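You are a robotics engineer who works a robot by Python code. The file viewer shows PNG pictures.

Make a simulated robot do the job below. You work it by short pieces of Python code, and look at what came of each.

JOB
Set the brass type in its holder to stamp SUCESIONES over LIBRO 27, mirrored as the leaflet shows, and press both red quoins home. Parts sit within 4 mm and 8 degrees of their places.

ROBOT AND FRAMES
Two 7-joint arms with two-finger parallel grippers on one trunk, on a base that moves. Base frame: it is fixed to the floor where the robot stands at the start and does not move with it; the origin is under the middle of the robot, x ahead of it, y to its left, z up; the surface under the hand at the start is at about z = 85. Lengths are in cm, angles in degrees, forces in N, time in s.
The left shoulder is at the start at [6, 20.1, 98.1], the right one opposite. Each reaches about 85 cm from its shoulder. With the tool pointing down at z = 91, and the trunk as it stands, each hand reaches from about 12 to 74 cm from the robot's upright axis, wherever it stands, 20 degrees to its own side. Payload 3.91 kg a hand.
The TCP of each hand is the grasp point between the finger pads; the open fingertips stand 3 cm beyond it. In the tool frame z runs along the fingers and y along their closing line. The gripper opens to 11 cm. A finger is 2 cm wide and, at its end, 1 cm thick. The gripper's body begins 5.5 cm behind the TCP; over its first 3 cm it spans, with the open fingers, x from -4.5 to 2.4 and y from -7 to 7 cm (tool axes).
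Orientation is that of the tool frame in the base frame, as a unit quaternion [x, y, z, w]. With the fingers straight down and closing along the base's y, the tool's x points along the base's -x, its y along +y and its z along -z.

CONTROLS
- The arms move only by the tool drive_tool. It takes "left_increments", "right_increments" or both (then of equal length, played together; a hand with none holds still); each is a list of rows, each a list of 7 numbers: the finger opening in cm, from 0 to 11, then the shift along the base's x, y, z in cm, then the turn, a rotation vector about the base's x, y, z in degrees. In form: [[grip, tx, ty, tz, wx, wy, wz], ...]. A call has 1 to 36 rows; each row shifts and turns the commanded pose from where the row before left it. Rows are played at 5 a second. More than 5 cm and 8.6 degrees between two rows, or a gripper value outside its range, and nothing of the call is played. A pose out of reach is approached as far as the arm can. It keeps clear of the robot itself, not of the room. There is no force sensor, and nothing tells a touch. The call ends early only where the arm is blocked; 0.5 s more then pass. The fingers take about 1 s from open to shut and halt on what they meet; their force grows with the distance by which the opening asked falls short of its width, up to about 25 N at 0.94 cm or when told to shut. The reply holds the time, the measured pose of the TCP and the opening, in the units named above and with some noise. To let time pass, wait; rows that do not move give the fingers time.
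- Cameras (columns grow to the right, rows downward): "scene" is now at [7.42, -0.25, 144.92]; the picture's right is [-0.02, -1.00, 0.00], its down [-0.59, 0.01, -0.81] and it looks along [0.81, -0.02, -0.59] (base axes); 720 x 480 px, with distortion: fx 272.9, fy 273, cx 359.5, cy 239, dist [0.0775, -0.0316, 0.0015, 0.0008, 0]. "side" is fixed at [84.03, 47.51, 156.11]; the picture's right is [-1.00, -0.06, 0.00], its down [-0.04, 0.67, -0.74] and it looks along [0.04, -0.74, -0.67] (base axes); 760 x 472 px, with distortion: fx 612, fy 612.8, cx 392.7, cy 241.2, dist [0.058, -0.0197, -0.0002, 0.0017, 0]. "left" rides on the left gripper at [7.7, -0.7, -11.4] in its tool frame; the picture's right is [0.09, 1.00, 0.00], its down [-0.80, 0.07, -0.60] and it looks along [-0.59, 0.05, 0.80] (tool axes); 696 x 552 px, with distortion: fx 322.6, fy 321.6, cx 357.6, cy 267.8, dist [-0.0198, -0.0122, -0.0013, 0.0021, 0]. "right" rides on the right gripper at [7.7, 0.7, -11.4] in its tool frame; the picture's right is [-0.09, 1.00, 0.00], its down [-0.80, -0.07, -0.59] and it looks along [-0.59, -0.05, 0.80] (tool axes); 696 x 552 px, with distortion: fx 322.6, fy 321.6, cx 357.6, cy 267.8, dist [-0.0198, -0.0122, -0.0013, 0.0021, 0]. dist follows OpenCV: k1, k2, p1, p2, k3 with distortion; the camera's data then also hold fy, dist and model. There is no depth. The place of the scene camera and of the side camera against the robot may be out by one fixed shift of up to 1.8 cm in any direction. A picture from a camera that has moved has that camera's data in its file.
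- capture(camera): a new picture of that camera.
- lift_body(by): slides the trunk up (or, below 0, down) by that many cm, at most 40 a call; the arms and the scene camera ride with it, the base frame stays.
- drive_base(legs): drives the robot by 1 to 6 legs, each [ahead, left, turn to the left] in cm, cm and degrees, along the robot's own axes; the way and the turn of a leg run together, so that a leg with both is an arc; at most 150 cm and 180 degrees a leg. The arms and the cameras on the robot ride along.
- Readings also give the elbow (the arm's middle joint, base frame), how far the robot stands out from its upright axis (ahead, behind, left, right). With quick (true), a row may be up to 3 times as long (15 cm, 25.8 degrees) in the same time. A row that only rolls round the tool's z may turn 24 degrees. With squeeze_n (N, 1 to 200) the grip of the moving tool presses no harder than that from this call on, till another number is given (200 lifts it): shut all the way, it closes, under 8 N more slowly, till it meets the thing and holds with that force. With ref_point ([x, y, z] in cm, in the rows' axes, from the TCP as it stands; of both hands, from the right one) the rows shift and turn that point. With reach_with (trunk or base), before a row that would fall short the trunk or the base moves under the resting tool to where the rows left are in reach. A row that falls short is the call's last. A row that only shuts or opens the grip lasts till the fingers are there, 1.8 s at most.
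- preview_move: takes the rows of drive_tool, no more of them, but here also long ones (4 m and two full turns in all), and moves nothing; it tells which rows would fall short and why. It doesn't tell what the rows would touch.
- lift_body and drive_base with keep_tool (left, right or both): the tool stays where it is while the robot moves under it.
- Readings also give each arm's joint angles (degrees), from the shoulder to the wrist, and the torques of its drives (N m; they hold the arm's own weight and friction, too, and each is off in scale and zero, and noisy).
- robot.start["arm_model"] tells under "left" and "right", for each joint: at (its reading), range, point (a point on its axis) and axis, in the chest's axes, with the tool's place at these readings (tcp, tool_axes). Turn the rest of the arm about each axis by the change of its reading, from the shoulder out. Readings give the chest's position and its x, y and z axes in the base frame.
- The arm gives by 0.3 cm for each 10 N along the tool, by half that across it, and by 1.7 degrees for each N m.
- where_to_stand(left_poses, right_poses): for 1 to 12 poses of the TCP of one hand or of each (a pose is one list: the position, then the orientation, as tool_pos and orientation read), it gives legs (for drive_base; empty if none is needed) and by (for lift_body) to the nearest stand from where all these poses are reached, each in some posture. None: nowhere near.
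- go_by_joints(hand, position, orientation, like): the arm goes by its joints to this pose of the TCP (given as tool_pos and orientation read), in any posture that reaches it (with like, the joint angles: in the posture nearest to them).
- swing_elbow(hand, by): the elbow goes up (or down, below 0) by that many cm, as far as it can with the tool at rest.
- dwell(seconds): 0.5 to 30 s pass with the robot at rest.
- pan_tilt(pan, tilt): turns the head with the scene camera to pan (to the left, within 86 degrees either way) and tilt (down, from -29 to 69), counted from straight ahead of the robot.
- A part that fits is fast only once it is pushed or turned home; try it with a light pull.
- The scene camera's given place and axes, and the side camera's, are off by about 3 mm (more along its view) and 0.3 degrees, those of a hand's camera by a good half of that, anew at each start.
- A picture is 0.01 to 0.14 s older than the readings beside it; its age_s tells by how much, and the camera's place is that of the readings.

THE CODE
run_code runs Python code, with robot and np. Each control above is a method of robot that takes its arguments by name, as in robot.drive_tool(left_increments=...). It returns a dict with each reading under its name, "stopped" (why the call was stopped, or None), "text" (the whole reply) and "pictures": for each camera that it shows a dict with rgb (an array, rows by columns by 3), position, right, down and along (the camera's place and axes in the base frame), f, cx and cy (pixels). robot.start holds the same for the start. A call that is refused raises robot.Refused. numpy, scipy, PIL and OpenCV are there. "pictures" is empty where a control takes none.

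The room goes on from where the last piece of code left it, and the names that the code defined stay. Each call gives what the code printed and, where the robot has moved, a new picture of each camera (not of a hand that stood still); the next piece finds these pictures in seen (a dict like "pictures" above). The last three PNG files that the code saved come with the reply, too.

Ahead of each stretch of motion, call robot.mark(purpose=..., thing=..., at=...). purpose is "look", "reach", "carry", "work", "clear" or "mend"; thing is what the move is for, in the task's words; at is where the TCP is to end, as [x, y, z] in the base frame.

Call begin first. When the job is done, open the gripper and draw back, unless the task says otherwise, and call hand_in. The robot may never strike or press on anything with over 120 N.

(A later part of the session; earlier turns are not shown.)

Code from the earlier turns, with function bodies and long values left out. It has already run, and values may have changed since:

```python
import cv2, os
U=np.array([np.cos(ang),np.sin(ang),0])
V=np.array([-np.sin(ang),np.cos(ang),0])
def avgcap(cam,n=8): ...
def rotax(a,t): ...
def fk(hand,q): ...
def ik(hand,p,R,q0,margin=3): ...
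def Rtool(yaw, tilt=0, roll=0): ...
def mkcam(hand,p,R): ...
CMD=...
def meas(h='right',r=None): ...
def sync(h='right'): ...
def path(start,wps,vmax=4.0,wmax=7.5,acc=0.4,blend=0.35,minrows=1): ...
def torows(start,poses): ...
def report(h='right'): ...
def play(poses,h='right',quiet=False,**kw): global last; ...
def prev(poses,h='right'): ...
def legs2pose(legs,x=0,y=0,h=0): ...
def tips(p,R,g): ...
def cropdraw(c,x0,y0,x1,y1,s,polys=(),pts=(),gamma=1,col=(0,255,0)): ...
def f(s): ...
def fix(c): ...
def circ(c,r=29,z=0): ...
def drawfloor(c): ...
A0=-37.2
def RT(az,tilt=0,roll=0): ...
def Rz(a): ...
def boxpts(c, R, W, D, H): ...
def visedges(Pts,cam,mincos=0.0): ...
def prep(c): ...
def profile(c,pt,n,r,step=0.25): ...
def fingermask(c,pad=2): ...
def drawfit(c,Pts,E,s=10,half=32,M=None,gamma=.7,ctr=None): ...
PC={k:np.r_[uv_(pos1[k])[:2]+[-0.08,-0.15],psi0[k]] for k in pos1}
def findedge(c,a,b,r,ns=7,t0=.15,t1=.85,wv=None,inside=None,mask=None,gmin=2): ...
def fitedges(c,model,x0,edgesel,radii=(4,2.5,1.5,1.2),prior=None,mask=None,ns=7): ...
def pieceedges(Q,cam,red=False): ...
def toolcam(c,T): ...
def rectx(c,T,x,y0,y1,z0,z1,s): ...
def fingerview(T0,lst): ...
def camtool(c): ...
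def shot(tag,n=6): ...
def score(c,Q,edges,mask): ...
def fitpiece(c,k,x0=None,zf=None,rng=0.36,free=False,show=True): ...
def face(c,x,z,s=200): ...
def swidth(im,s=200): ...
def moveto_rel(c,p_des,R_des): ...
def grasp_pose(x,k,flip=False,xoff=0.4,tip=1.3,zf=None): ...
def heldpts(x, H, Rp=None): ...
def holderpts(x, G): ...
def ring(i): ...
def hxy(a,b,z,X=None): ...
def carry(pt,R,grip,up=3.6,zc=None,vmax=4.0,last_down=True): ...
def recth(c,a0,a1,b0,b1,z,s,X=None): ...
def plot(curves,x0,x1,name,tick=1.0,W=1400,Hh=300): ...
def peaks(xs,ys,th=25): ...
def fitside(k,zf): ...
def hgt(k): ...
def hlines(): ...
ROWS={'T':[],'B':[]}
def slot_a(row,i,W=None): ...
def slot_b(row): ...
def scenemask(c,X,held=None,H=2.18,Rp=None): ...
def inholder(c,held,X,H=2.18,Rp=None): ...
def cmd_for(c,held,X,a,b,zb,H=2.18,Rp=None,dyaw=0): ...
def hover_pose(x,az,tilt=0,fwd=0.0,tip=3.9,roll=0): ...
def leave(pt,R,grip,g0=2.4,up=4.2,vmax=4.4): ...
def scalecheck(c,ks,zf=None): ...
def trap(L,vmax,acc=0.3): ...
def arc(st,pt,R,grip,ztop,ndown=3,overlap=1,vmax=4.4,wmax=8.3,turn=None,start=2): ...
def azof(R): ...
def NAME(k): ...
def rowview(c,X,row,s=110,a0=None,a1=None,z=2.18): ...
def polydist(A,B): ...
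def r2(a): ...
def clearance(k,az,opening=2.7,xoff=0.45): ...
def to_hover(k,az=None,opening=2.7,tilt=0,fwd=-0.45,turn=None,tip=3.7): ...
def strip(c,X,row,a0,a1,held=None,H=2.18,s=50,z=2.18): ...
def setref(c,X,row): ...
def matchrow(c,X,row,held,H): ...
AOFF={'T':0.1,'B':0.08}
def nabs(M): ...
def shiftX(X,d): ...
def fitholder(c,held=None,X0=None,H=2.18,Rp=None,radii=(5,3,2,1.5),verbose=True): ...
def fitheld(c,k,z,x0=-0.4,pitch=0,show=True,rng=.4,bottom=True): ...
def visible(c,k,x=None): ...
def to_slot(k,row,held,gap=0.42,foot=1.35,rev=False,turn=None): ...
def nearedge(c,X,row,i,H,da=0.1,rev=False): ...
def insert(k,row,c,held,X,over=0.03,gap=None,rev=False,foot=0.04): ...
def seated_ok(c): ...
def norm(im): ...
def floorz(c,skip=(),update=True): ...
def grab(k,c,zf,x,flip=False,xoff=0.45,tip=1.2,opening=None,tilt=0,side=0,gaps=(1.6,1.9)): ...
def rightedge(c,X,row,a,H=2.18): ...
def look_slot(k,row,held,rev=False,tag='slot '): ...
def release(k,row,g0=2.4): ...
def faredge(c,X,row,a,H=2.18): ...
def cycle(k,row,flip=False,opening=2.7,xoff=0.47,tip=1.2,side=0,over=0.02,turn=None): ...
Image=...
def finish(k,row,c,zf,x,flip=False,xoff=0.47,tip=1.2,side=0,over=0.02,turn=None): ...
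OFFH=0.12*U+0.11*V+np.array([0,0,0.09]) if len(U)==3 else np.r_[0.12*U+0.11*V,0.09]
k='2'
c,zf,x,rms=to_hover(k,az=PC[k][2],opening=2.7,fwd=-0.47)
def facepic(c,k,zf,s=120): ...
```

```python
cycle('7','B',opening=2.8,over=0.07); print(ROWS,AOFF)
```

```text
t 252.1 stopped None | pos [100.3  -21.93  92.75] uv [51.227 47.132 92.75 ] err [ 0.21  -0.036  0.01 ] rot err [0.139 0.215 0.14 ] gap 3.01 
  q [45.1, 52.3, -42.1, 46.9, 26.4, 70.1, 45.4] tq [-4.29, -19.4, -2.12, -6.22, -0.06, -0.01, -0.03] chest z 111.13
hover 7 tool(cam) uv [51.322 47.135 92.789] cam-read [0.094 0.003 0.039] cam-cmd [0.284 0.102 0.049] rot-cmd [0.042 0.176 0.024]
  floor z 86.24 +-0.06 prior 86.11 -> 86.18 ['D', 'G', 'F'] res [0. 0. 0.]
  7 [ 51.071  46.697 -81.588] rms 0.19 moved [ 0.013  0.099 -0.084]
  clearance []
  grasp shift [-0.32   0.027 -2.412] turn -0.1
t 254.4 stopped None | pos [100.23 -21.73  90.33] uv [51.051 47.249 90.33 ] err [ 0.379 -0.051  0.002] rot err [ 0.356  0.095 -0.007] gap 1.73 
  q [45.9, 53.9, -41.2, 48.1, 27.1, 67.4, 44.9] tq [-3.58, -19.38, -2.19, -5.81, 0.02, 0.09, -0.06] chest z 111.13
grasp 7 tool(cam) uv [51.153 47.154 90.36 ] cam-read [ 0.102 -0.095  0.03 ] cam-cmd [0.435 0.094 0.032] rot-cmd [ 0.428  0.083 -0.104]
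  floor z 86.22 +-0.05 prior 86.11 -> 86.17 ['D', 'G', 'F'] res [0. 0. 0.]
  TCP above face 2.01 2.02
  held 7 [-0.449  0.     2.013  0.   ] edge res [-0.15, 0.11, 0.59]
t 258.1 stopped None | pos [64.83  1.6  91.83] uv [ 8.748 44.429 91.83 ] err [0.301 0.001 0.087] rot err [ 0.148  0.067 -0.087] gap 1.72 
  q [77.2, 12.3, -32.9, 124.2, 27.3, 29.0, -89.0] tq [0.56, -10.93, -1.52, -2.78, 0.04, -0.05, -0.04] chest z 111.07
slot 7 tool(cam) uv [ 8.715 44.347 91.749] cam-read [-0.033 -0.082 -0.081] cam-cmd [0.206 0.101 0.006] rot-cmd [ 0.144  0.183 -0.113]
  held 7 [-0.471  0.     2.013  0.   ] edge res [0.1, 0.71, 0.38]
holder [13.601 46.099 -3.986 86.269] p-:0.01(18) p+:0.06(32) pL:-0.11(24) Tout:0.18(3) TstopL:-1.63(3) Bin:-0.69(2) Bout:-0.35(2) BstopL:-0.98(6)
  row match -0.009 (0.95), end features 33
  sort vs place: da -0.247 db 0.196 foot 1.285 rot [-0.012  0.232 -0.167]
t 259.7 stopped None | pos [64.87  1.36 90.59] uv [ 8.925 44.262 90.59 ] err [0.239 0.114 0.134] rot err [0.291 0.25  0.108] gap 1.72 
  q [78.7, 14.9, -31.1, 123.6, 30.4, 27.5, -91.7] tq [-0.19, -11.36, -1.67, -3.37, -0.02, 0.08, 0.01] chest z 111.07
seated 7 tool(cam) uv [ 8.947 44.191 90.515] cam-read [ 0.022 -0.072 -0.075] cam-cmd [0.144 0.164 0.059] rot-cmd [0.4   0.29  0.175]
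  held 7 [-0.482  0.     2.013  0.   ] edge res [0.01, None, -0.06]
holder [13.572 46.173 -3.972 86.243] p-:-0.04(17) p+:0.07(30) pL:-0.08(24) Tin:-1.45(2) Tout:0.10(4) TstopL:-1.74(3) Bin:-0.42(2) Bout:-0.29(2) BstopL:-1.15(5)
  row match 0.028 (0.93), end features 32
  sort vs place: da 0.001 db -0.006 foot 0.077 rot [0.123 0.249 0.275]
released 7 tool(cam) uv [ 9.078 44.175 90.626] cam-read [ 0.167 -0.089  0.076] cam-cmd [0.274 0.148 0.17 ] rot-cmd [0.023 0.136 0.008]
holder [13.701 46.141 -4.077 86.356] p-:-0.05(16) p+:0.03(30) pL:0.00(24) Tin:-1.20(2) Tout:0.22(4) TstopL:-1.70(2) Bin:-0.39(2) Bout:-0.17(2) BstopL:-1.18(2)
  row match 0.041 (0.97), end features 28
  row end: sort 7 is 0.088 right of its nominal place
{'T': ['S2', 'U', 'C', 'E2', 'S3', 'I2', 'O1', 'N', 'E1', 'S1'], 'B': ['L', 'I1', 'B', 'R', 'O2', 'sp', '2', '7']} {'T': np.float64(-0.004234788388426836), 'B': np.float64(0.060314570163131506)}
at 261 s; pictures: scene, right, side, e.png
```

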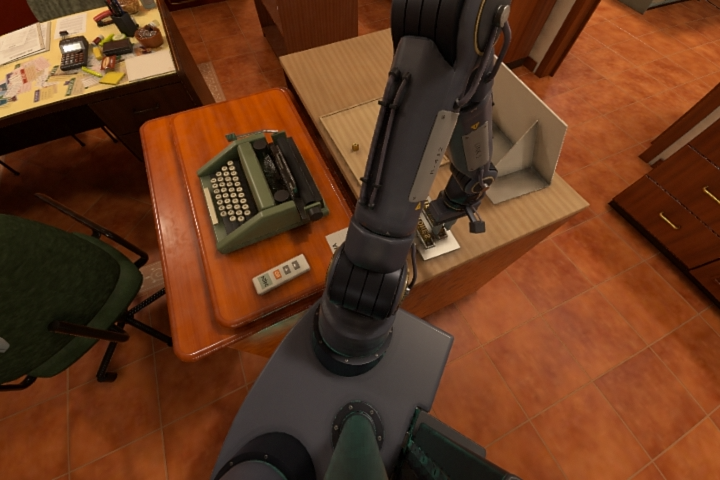

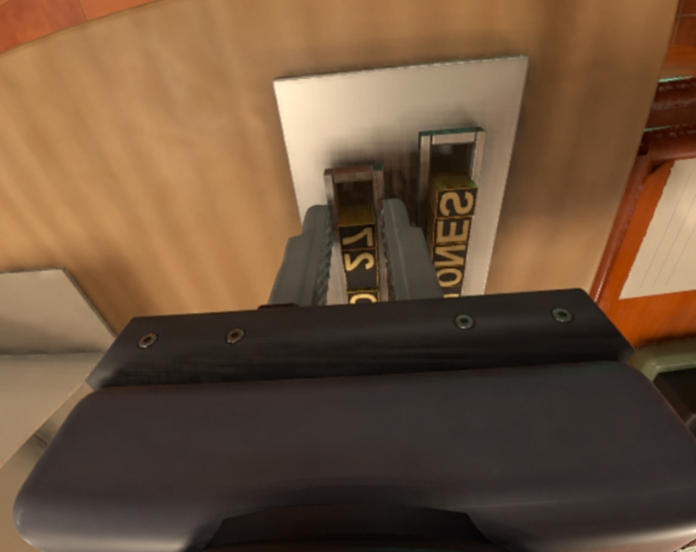

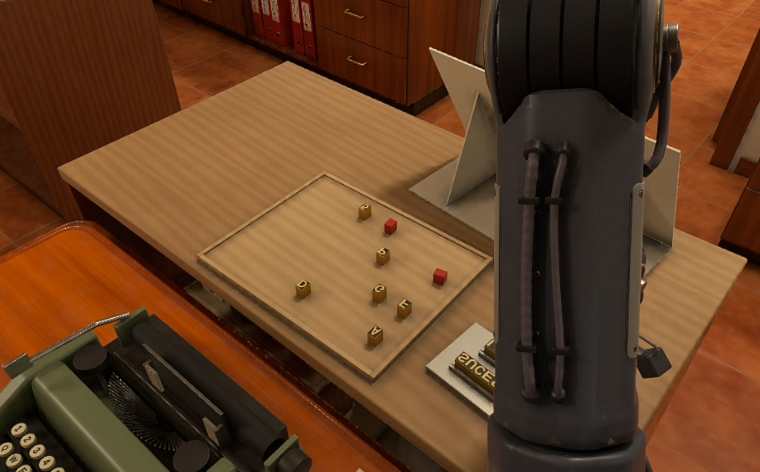

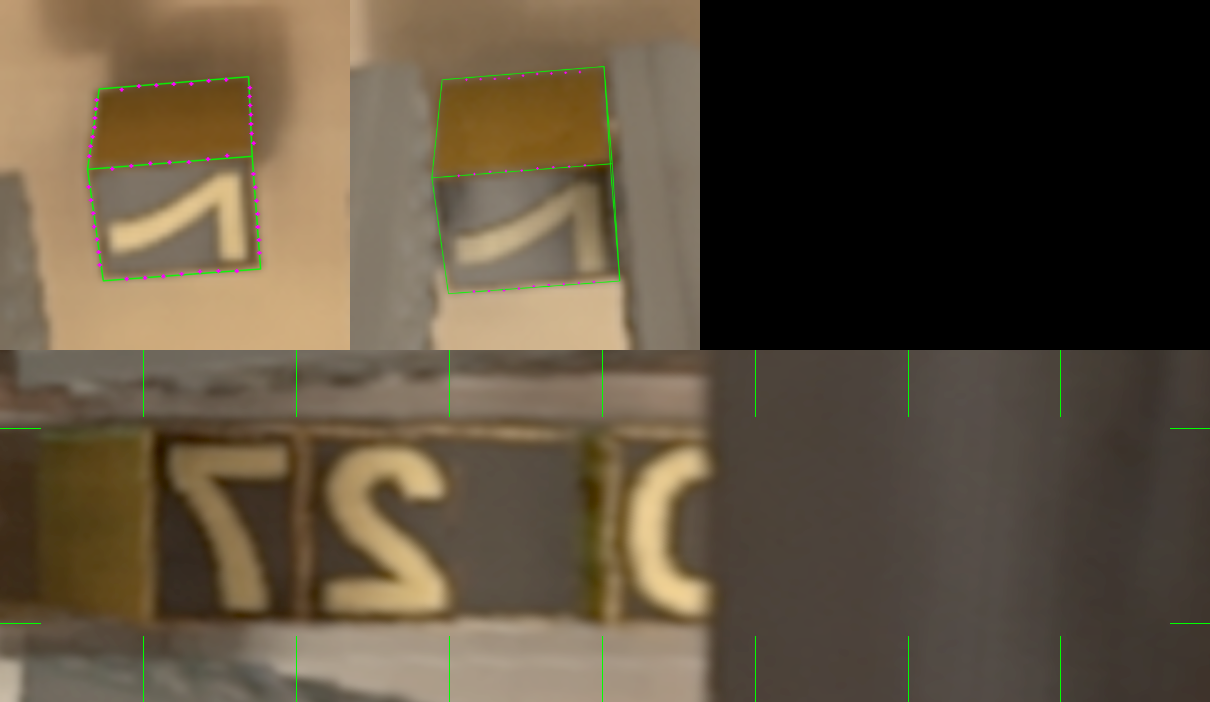

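```python
c=shot('slots',n=12); X,M=fitholder(c)
def slotview(c,X,z,s=130,a0=-9,a1=-3.5,b0=-4,b1=4,gam=.6):
    im=recth(c,a0,a1,b0,b1,z,s,X); im=(255*(im/255.)**gam).astype(np.uint8)
    for a in np.arange(np.ceil(a0*2)/2,a1,.5):
        xx=int((a-a0)*s); cv2.line(im,(xx,int((b1-.15)*s)),(xx,int((b1+.15)*s)),(0,255,0),1)
        if a==int(a): cv2.putText(im,'%d'%a,(xx-12,int(b1*s)+40),0,.5,(0,255,0),1)
    return im
Image.fromarray(np.hstack([slotview(c,X,0.83),slotview(c,X,0.0)])).save('a.png')
Image.fromarray(cv2.resize((255*(c['rgb'][110:260,310:500]/255.)**.6).astype(np.uint8),None,fx=6,fy=6,interpolation=cv2.INTER_CUBIC)).save('b.png')
print('near T',nearedge(c,X,'T',9,2.18,0.0),'near B',nearedge(c,X,'B',7,2.18,0.06))
print('cam in holder',(c['position']-hxy(0,0,0,X))@Rz(X[2]+A0))
for l in hlines(): print(l)
```

```text
slots tool(cam) uv [ 9.078 44.175 90.626] cam-read [ 0.167 -0.089  0.076] cam-cmd [0.274 0.148 0.17 ] rot-cmd [0.023 0.136 0.008]
holder [13.701 46.141 -4.08  86.357] p-:-0.05(16) p+:0.03(30) pL:0.01(24) Tin:-1.18(2) Tout:0.22(4) TstopL:-1.70(2) Bin:-0.39(2) Bout:-0.19(2) BstopL:-1.17(2)
near T -6.1091376937784485 near B -4.67437575629819
cam in holder [-12.197  -1.552  15.753]
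((-10.84, -5.385, 0), (10.84, -5.385, 0), (0, -1, 0), array([ 0.,  0., -1.]), 'p-')
((-10.84, 5.385, 0), (10.84, 5.385, 0), (0, 1, 0), array([ 0.,  0., -1.]), 'p+')
((10.84, -5.385, 0), (10.84, 5.385, 0), (1, 0, 0), array([ 0.,  0., -1.]), 'pR')
((-10.84, -5.385, 0), (-10.84, 5.385, 0), (-1, 0, 0), array([ 0.,  0., -1.]), 'pL')
((-7.75, 1.2300000000000002, 0.83), (7.75, 1.2300000000000002, 0.83), (0, 1, 0), array([-0.4 , -0.45, -0.15]), 'Tin')
((-7.75, 3.715, 0.83), (7.75, 3.715, 0.83), (0, 1, 0), array([-0.4 , -0.45, -0.15]), 'Tout')
((7.865, 1.485, 0.83), (7.865, 3.085, 0.83), (1, 0, 0), array([0.4 , 0.45, 0.15]), 'TstopR')
((-7.865, 1.485, 0.83), (-7.865, 3.085, 0.83), (1, 0, 0), array([-0.4 , -0.45, -0.15]), 'TstopL')
((-6.35, -3.34, 0.83), (6.35, -3.34, 0.83), (0, 1, 0), array([-0.4 , -0.45, -0.15]), 'Bin')
((-6.35, -0.8550000000000002, 0.83), (6.35, -0.8550000000000002, 0.83), (0, 1, 0), array([-0.4 , -0.45, -0.15]), 'Bout')
((6.465, -3.085, 0.83), (6.465, -1.485, 0.83), (1, 0, 0), array([0.4 , 0.45, 0.15]), 'BstopR')
((-6.465, -3.085, 0.83), (-6.465, -1.485, 0.83), (1, 0, 0), array([-0.4 , -0.45, -0.15]), 'BstopL')
at 261 s; pictures: a.png, b.png
```

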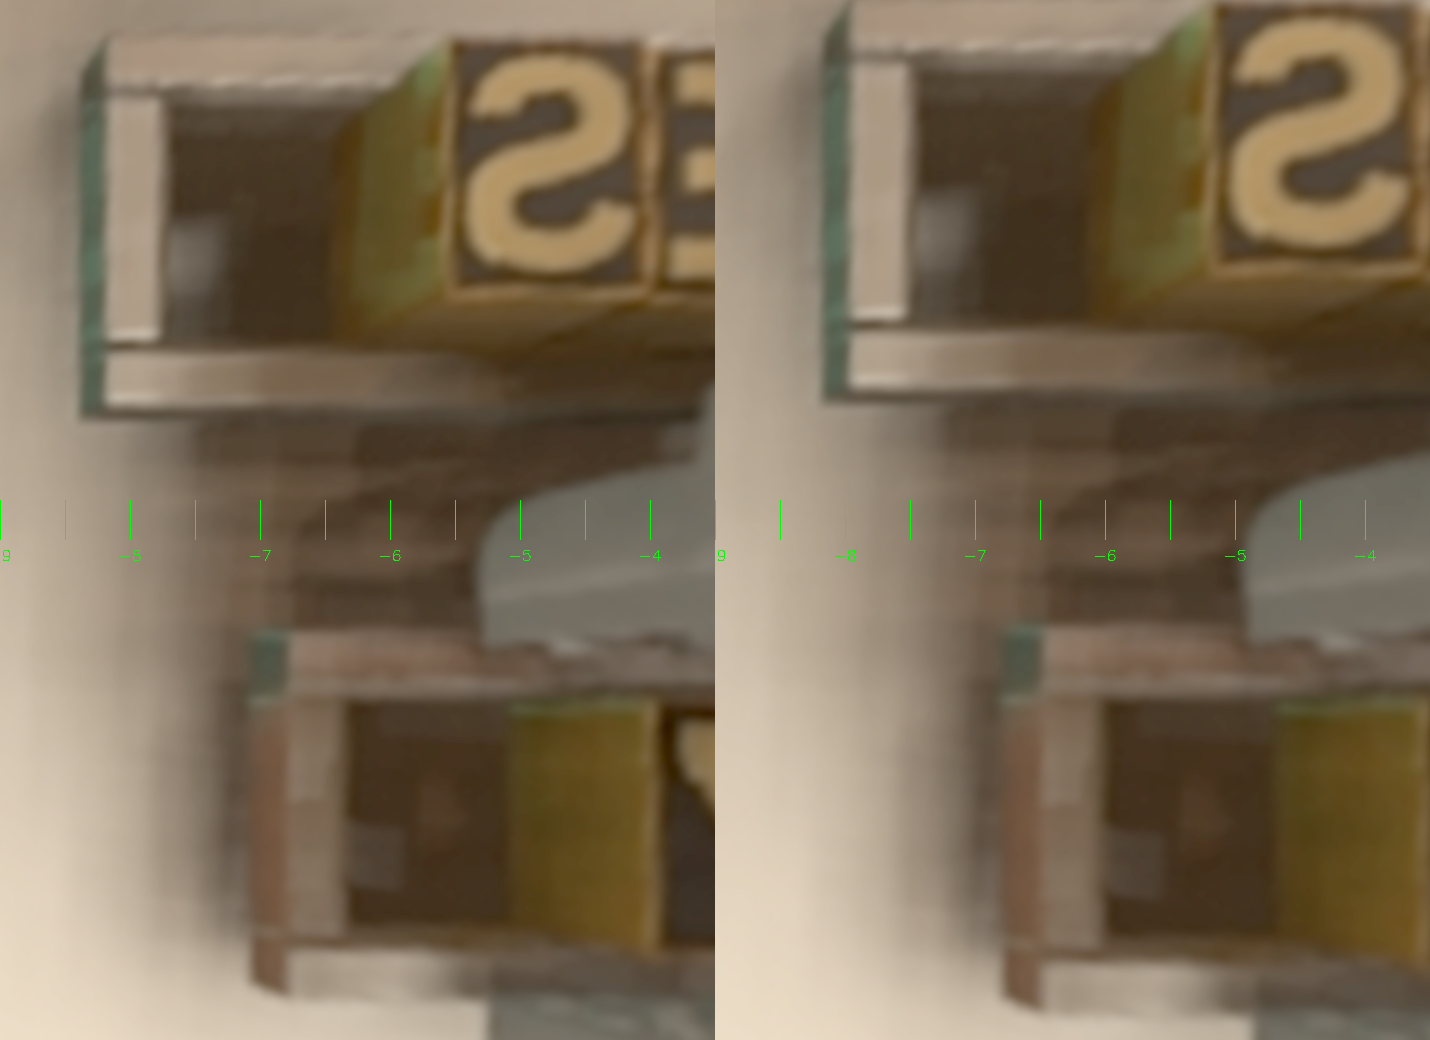

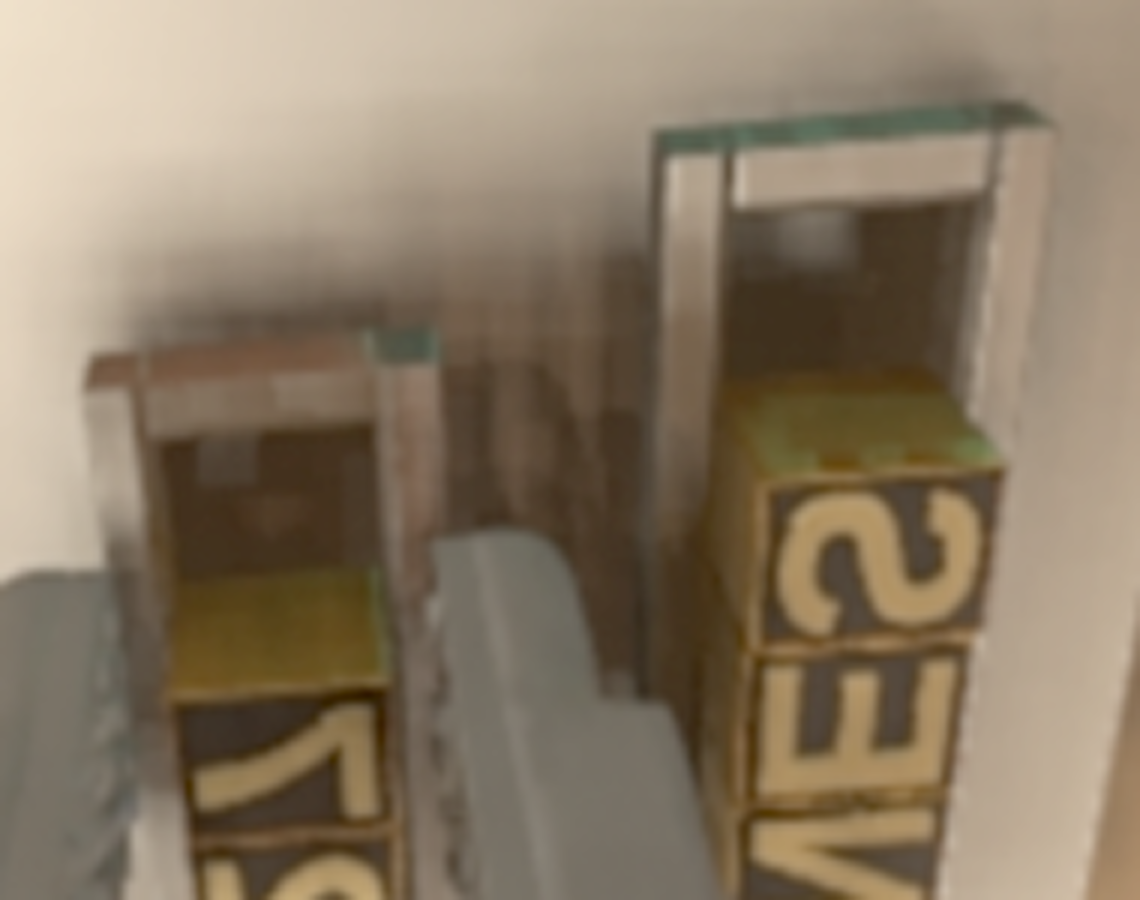

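```python
k='Q1'
c,zf,x,rms=to_hover(k,az=PC[k][2],opening=2.8,fwd=-0.47,tip=3.5)
xf,rf,imf=fitpiece(c,k,zf=zf,free=True); print('free',xf,rf); Image.fromarray(imf).save('a.png')
print(clearance(k,x[2],3.0,0.47))
xq,rq,imq=fitpiece(c,'Q2',zf=zf,free=True); print('Q2',xq,rq); Image.fromarray(imq).save('c.png')
```

```text
t 264.4 stopped None | pos [ 80.38 -18.8   92.55] uv [33.468 37.581 92.55 ] err [ 0.247 -0.003  0.01 ] rot err [0.352 0.087 0.056] gap 2.78 
  q [53.7, 36.8, -44.7, 78.3, 29.6, 55.8, 14.8] tq [-1.64, -16.03, -2.61, -4.98, 0.02, 0.0, -0.02] chest z 111.07
hover Q1 tool(cam) uv [33.397 37.645 92.541] cam-read [-0.071  0.063 -0.009] cam-cmd [0.128 0.21  0.001] rot-cmd [ 0.393 -0.049  0.037]
  floor z 86.05 +-0.11 prior 86.09 -> 86.08 ['G', 'P'] res [0. 0.]
  Q1 [ 33.27   36.974 -77.603] rms 0.54 moved [-0.046 -0.03   0.574]
free [ 33.278  36.96  -76.444   1.391   1.84    1.858] 0.21235272326376428
[]
Q2 [46.96  32.971  7.682  1.395  1.77   1.866] 0.16977445649715817
at 264 s; pictures: scene, right, side, b.png, a.png, c.png
```

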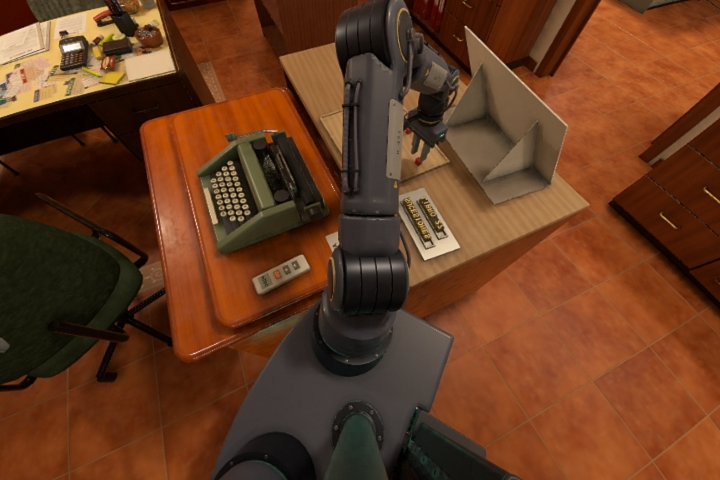

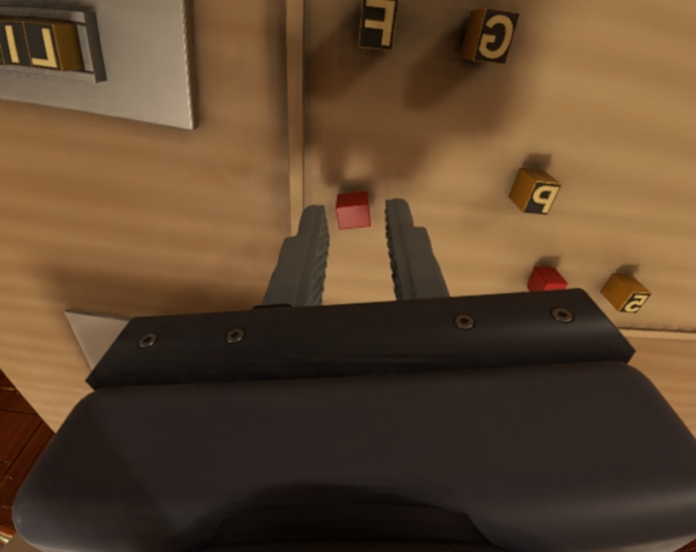

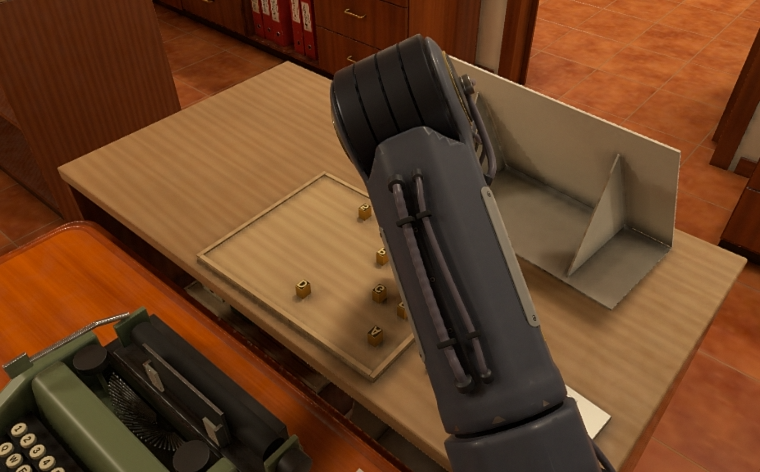

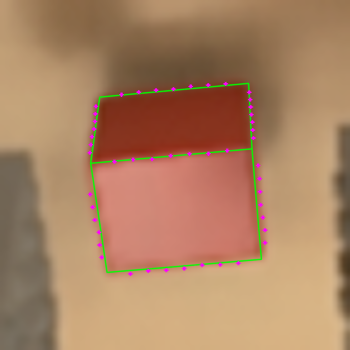

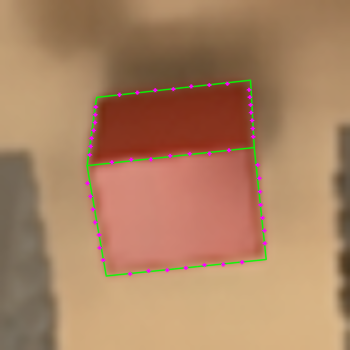

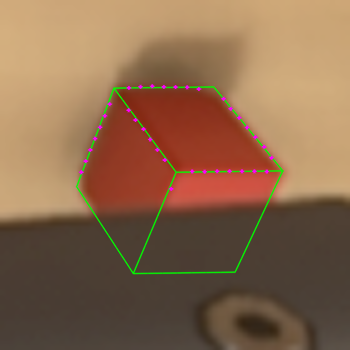

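```python
x=xf[:3].copy(); PC[k]=x
held,im=grab(k,c,zf,x,xoff=0.5,tip=1.13); Image.fromarray(im).save('d.png')
assert held[0]<-0.27
c,held,X=to_slot(k,'T',held,gap=0.36,foot=1.35)
```

```text
grasp shift [-0.237 -0.199 -2.328] turn 1.7
t 266.8 stopped None | pos [ 80.1  -18.84  90.15] uv [33.269 37.38  90.15 ] err [ 0.276 -0.028 -0.062] rot err [ 0.203 -0.162  0.012] gap 1.73 
  q [55.7, 38.8, -42.7, 79.0, 31.1, 52.4, 11.6] tq [-1.86, -16.84, -2.75, -4.43, -0.04, 0.09, -0.01] chest z 111.07
grasp Q1 tool(cam) uv [33.153 37.387 90.19 ] cam-read [-0.116  0.007  0.04 ] cam-cmd [ 0.12   0.151 -0.023] rot-cmd [ 0.245 -0.311  0.089]
  floor z 86.08 +-0.10 prior 86.11 -> 86.11 ['G', 'P'] res [0. 0.]
  TCP above face 2.28 2.33
  held Q1 [-0.436  0.     2.3    0.   ] edge res [-0.16, -0.15, -0.51]
t 270.9 stopped None | pos [65.79  6.86 91.72] uv [ 6.333 49.199 91.72 ] err [0.311 0.016 0.07 ] rot err [0.04  0.107 0.275] gap 1.73 
  q [71.5, 7.9, -38.8, 134.5, 30.3, 23.0, -94.3] tq [-0.11, -7.82, -1.0, -2.63, -0.11, -0.09, -0.03] chest z 111.08
slot Q1 tool(cam) uv [ 6.439 49.204 91.711] cam-read [ 0.106  0.005 -0.009] cam-cmd [0.344 0.206 0.061] rot-cmd [0.098 0.098 0.256]
  held Q1 [-0.427  0.     2.3    0.   ] edge res [-0.16, -0.13, -0.08]
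holder [13.651 46.317 -3.879 86.404] p-:-0.02(25) p+:0.02(12) pL:-0.01(24) TstopL:-0.43(3) Bin:-0.01(3) BstopL:-0.17(6)
  row match 0.003 (0.97), end features 33
  sort vs place: da -0.124 db 0.109 foot 1.206 rot [0.01  0.139 0.095]
at 271 s; pictures: scene, right, side, d.png, a.png
```

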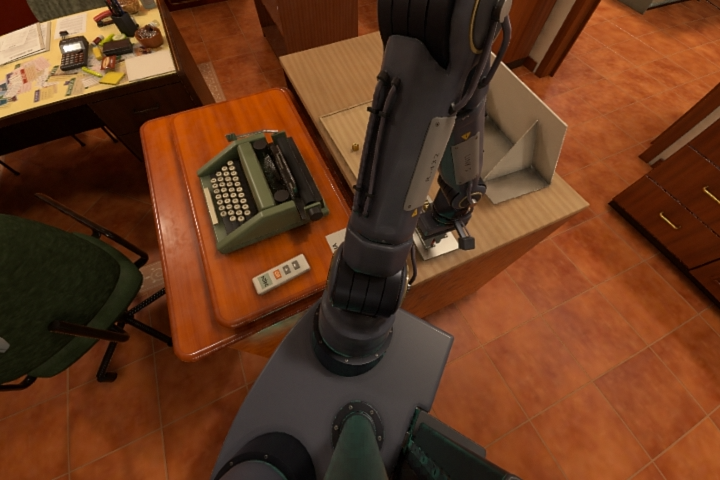

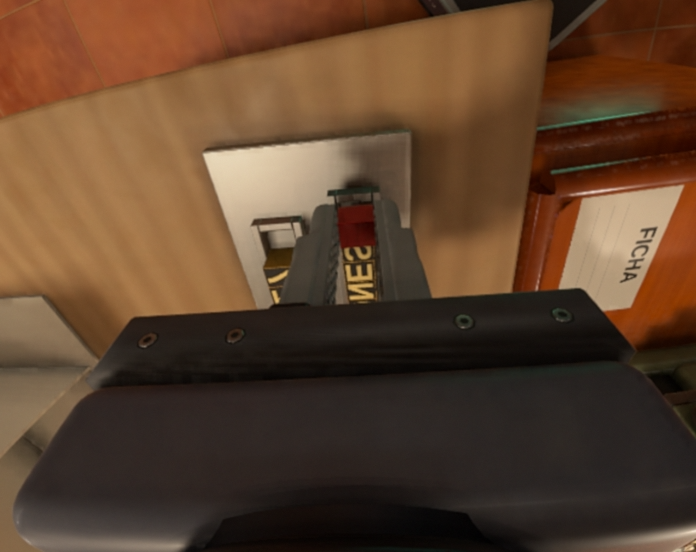

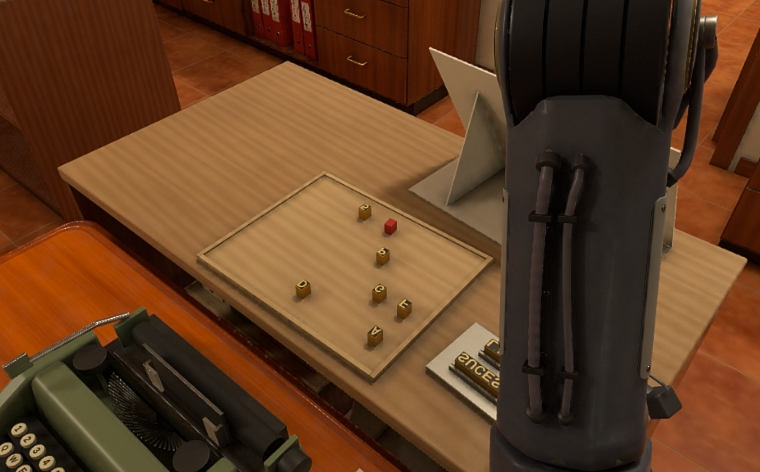

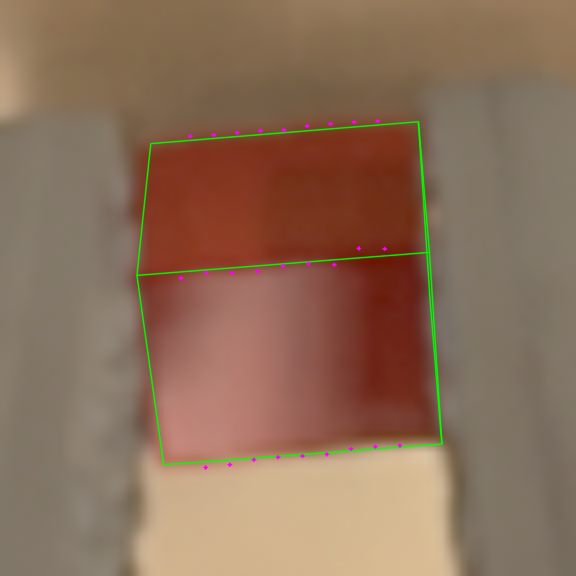

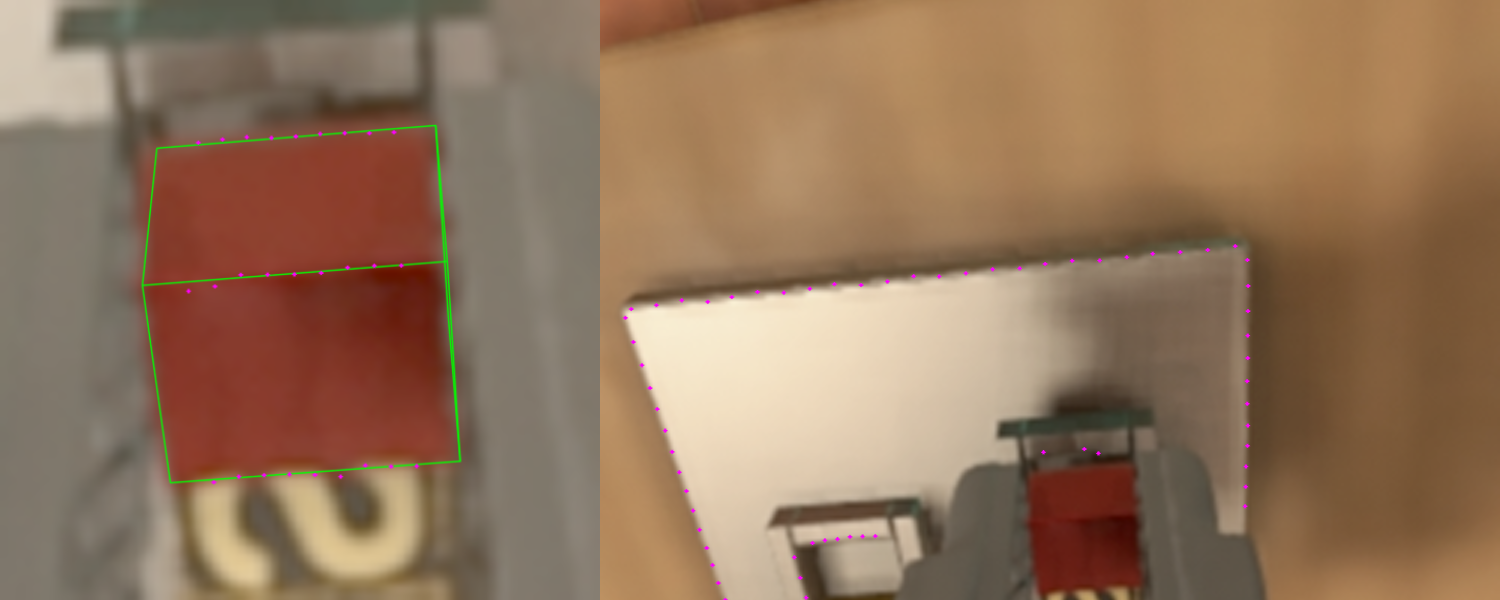

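```python
row='T'; H=hgt(k); i=len(ROWS[row]); a=slot_a(row,i)+AOFF[row]; b=slot_b(row)
play([(*cmd_for(c,held,X,a-0.05,b,zb,H),0.0) for zb in (1.08,0.93)])
c,held,X=look_slot(k,row,held,tag='mouth ')
```

```text
t 271.6 stopped None | pos [65.75  6.74 91.41] uv [ 6.373 49.08  91.41 ] err [0.291 0.023 0.037] rot err [0.286 0.272 0.008] gap 1.73 
  q [71.8, 8.6, -38.3, 134.3, 31.4, 22.8, -94.9] tq [0.82, -8.39, -1.15, -2.53, 0.07, -0.06, -0.06] chest z 111.08
mouth Q1 tool(cam) uv [ 6.448 49.047 91.453] cam-read [ 0.075 -0.032  0.043] cam-cmd [0.292 0.161 0.08 ] rot-cmd [0.325 0.146 0.064]
  held Q1 [-0.431  0.     2.3    0.   ] edge res [0.01, -0.07, 0.02]
holder [13.564 46.259 -3.967 86.355] p-:-0.01(25) p+:0.02(12) pL:-0.01(24) TstopL:-0.57(4) Bin:0.12(3) BstopL:-0.12(6)
  row match 0.018 (0.97), end features 34
  sort vs place: da -0.038 db 0.009 foot 0.997 rot [ 0.139  0.185 -0.103]
at 272 s; pictures: scene, side, a.png
```

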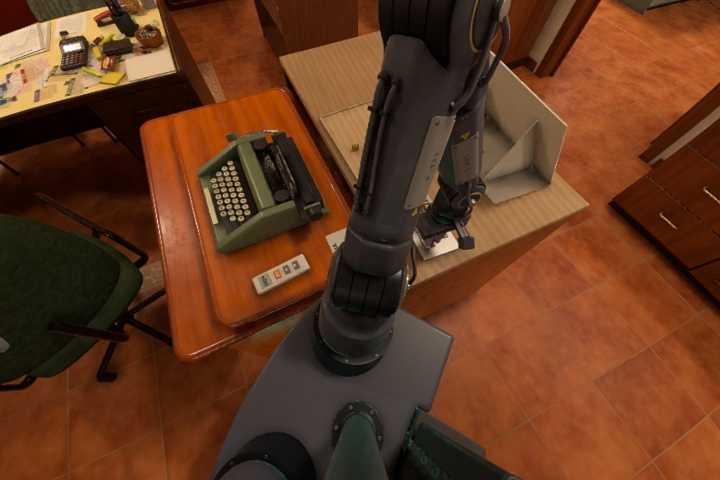

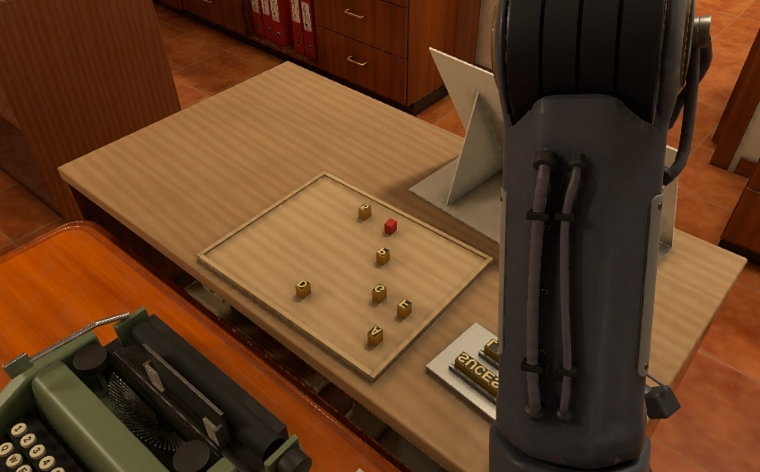

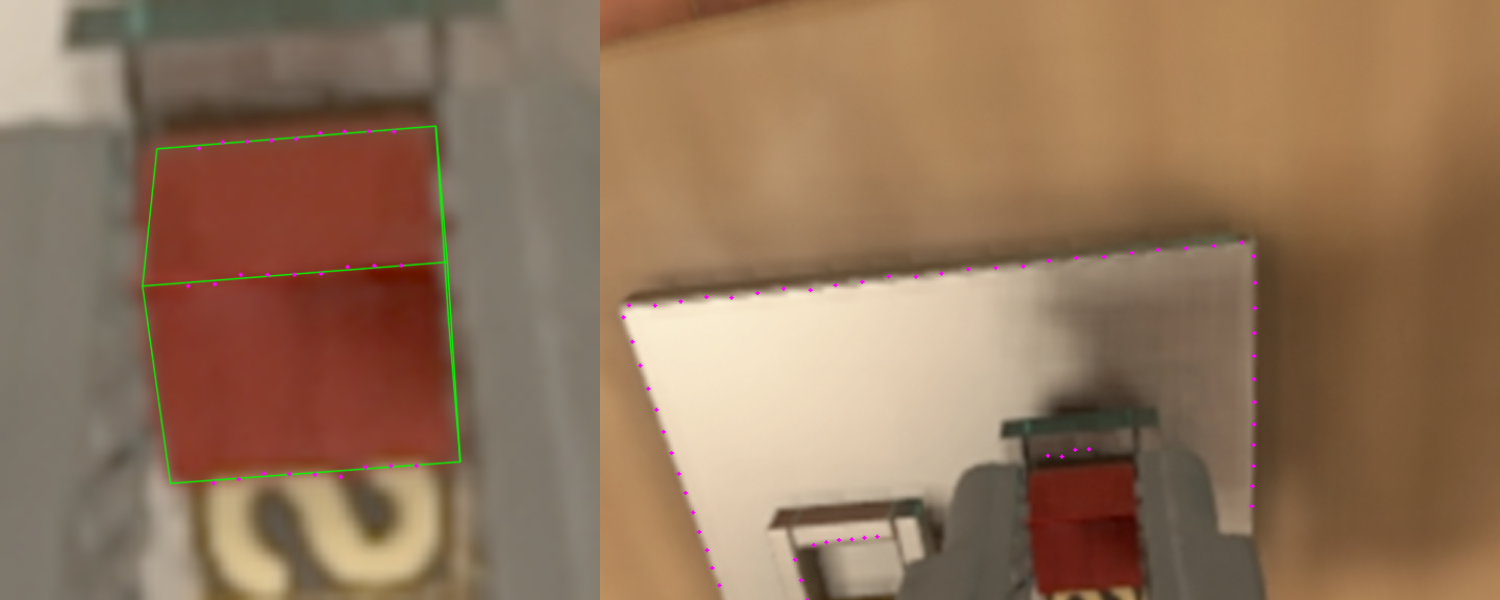

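```python
play([(*cmd_for(c,held,X,a-0.045,b,zb,H),0.0) for zb in (0.8,0.55,0.28,0.08,0.0)])
c,held2,X=look_slot(k,row,held,tag='seated ')
Image.fromarray(rowview(c,X,row,z=H)).save('b.png')
```

```text
t 273.5 stopped None | pos [65.68  6.79 90.37] uv [ 6.287 49.077 90.37 ] err [ 0.235  0.066 -0.005] rot err [0.325 0.147 0.119] gap 1.73 
  q [75.1, 11.1, -35.3, 134.4, 37.6, 21.3, -101.0] tq [1.52, -8.4, -2.14, -1.19, -0.31, -0.14, -0.01] chest z 111.08
seated Q1 tool(cam) uv [ 6.395 49.    90.539] cam-read [ 0.107 -0.077  0.169] cam-cmd [0.254 0.118 0.164] rot-cmd [0.352 0.128 0.121]
  held Q1 [-0.447  0.     2.3    0.   ] edge res [0.37, -0.29, None]
holder [13.476 46.222 -3.814 86.492] p-:-0.03(23) p+:-0.03(11) pL:0.06(24) Bin:0.20(3) BstopL:-0.13(6)
  row match 0.021 (0.97), end features 30
  sort vs place: da 0.025 db 0.016 foot -0.053 rot [ 0.033  0.004 -0.096]
at 273 s; pictures: scene, right, side, a.png, b.png
```

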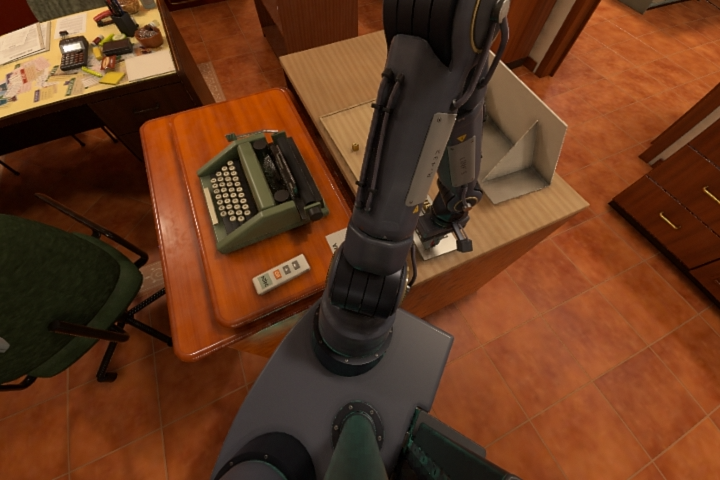

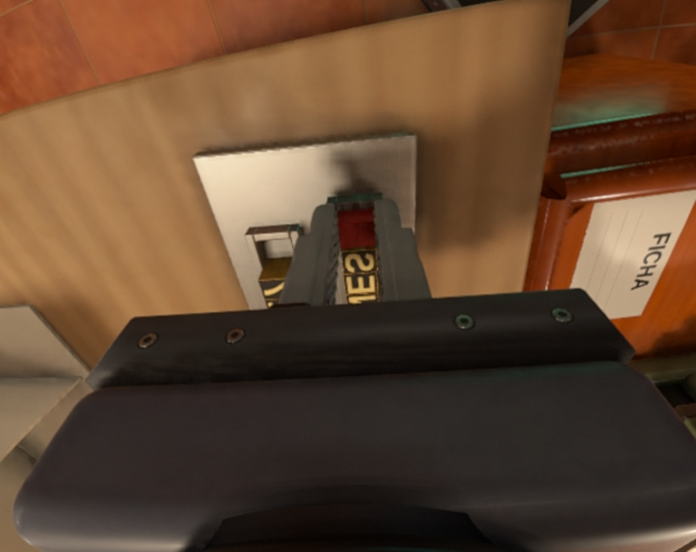

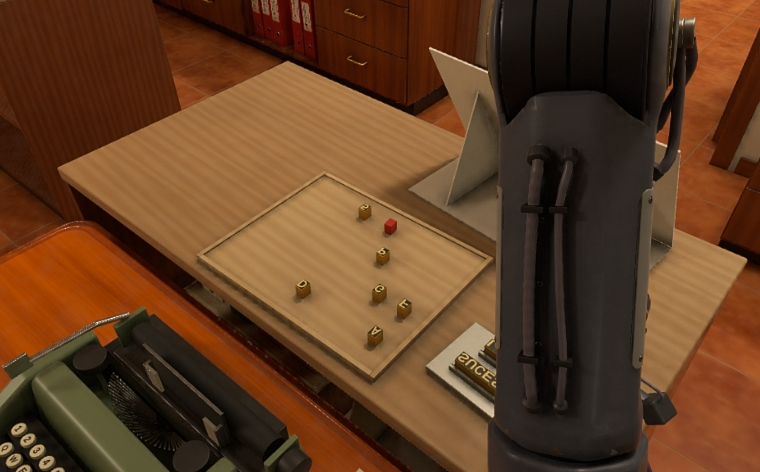

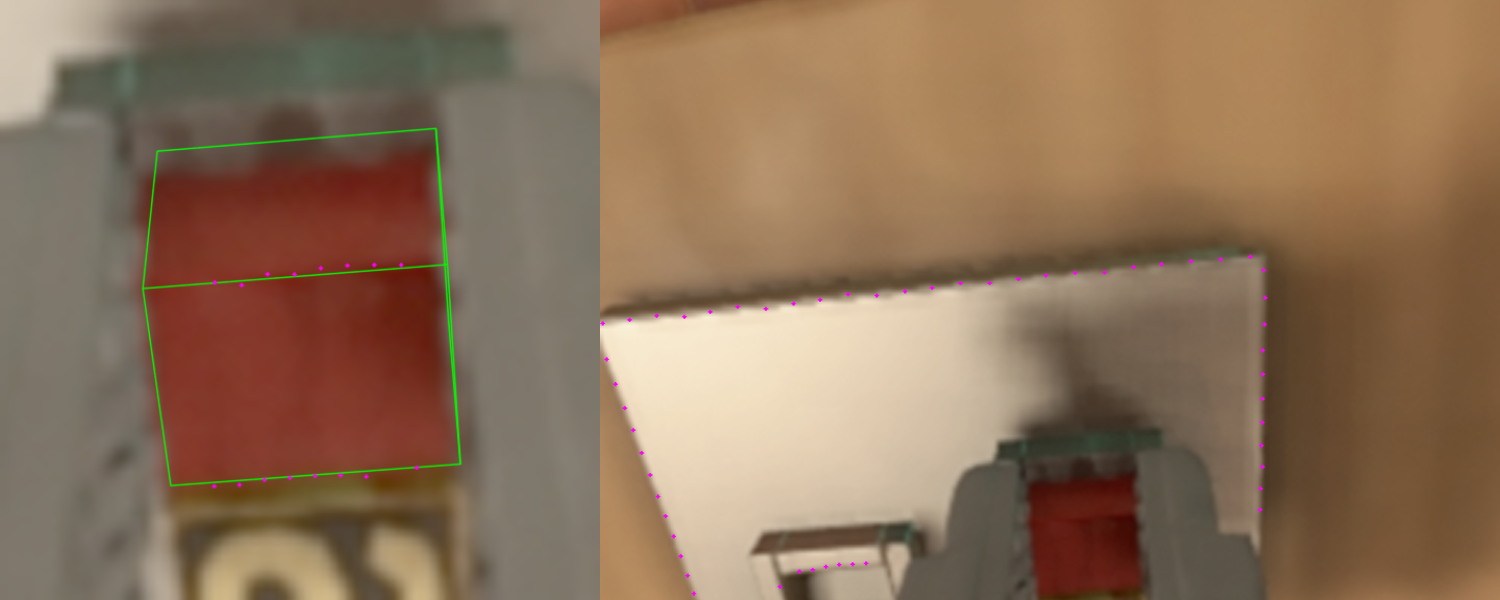

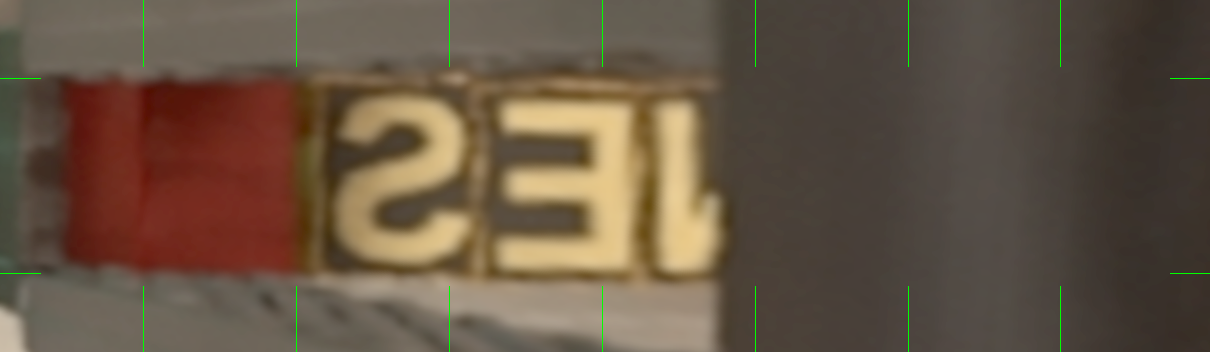

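```python
c_seat=c; X_seat=X; p0,R0,_=[np.array(v) if not np.isscalar(v) else v for v in CMD['right']]
robot.mark(purpose='work',thing='red quoin of the top row',at=[float(v) for v in p0-[0,0,0.1]])
def state(tag,held=held,H=1.8):
    c=shot(tag,n=8); X,M=fitholder(c,held,H=H,verbose=False)
    t=(c['p']-hxy(0,0,0,X))@Rz(X[2]+A0); print('   TCP in holder',t,' fingertips above floor %.3f'%(t[2]-3))
    return c,X
try:
    play([(p0-[0,0,d],R0,0.0) for d in (0.0,0.25,0.55,0.85,1.1,1.1)],squeeze_n=25)
except RuntimeError as e: print('stopped')
c_press,X_press=state('pressed')
print('before', (c_seat['p']-hxy(0,0,0,X_seat))@Rz(X_seat[2]+A0))
def zoom(c,g=.6): return cv2.resize((255*(c['rgb'][180:300,310:410]/255.)**g).astype(np.uint8),None,fx=6,fy=6,interpolation=cv2.INTER_CUBIC)
Image.fromarray(np.hstack([zoom(c_seat),zoom(c_press)])).save('a.png')
```

```text
t 274.7 stopped None | pos [65.67  6.69 90.18] uv [ 6.34  48.991 90.18 ] err [ 0.225 -0.034  0.905] rot err [-0.413 -0.187  0.266] gap 1.69 
  q [77.6, 11.7, -33.1, 134.6, 41.4, 20.6, -105.2] tq [1.02, -2.17, -1.85, 2.12, -0.67, -0.09, 0.03] chest z 111.13
pressed tool(cam) uv [ 6.576 49.174 90.116] cam-read [ 0.236  0.182 -0.064] cam-cmd [0.435 0.291 0.841] rot-cmd [-0.34  -0.281  0.197]
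   TCP in holder [-7.295  2.284  3.798]  fingertips above floor 0.798
before [-7.272  2.301  4.047]
at 275 s; pictures: scene, side, a.png
```

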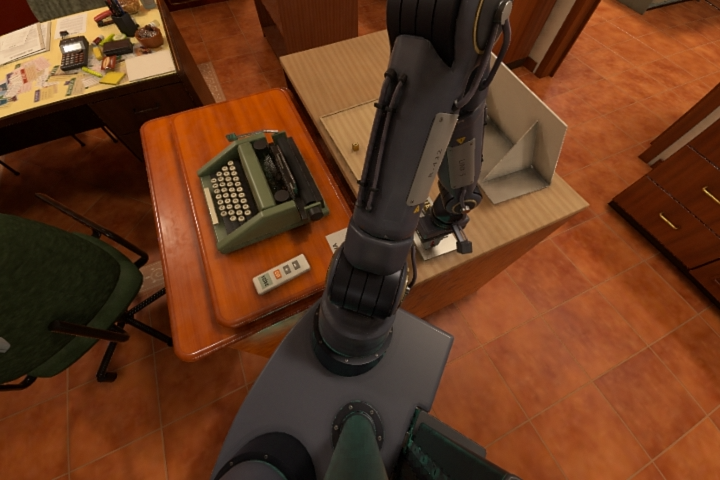

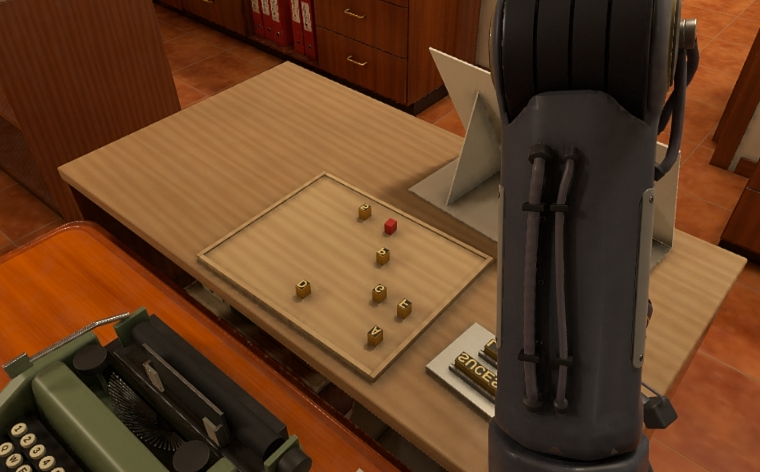

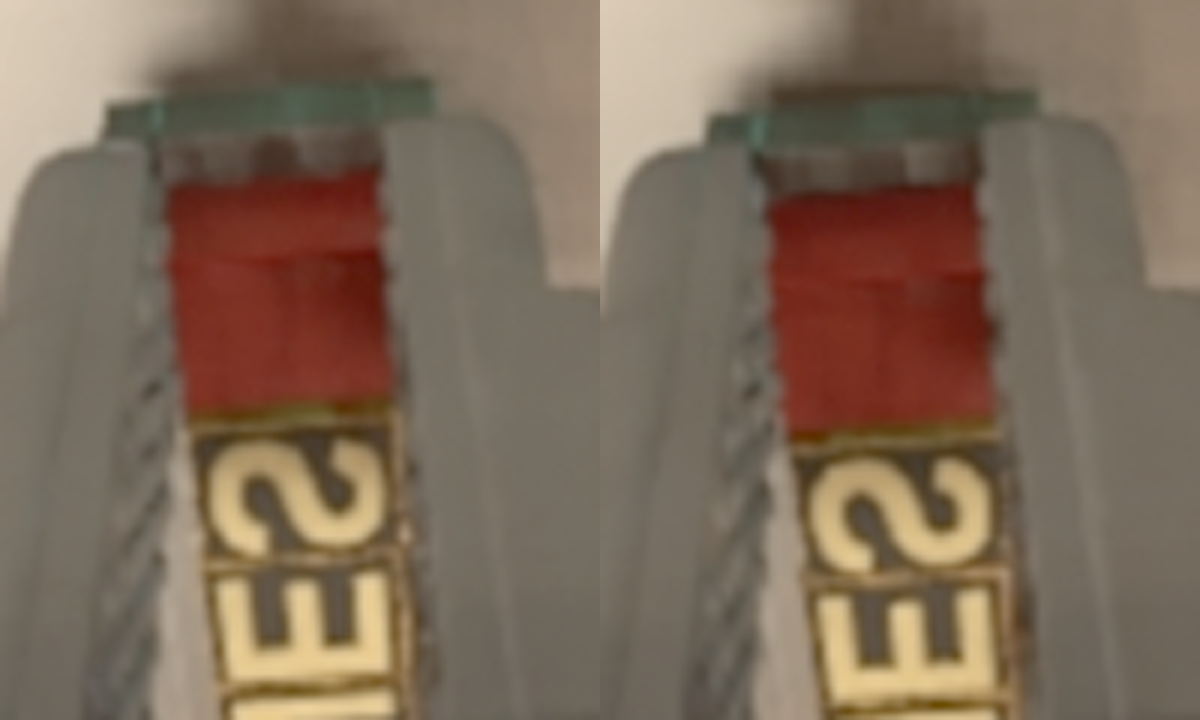

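```python
play([(p0-[0,0,d],R0,0.0) for d in (0.7,0.3,-0.08)])
c_pull,X_pull=state('pulled')
Image.fromarray(np.hstack([zoom(c_seat),zoom(c_press),zoom(c_pull)])).save('a.png')
```

```text
t 275.7 stopped None | pos [65.82  6.76 90.53] uv [ 6.417 49.138 90.53 ] err [0.375 0.036 0.075] rot err [0.07  0.121 0.266] gap 1.7 
  q [75.4, 10.7, -35.1, 134.6, 37.8, 21.1, -101.4] tq [0.69, -8.6, -2.31, -0.74, -0.46, 0.26, 0.01] chest z 111.04
pulled tool(cam) uv [ 6.502 49.208 90.518] cam-read [ 0.085  0.07  -0.012] cam-cmd [0.361 0.325 0.063] rot-cmd [-0.005  0.088  0.251]
   TCP in holder [-7.314  2.321  4.106]  fingertips above floor 1.106
at 276 s; pictures: scene, right, side, a.png
```

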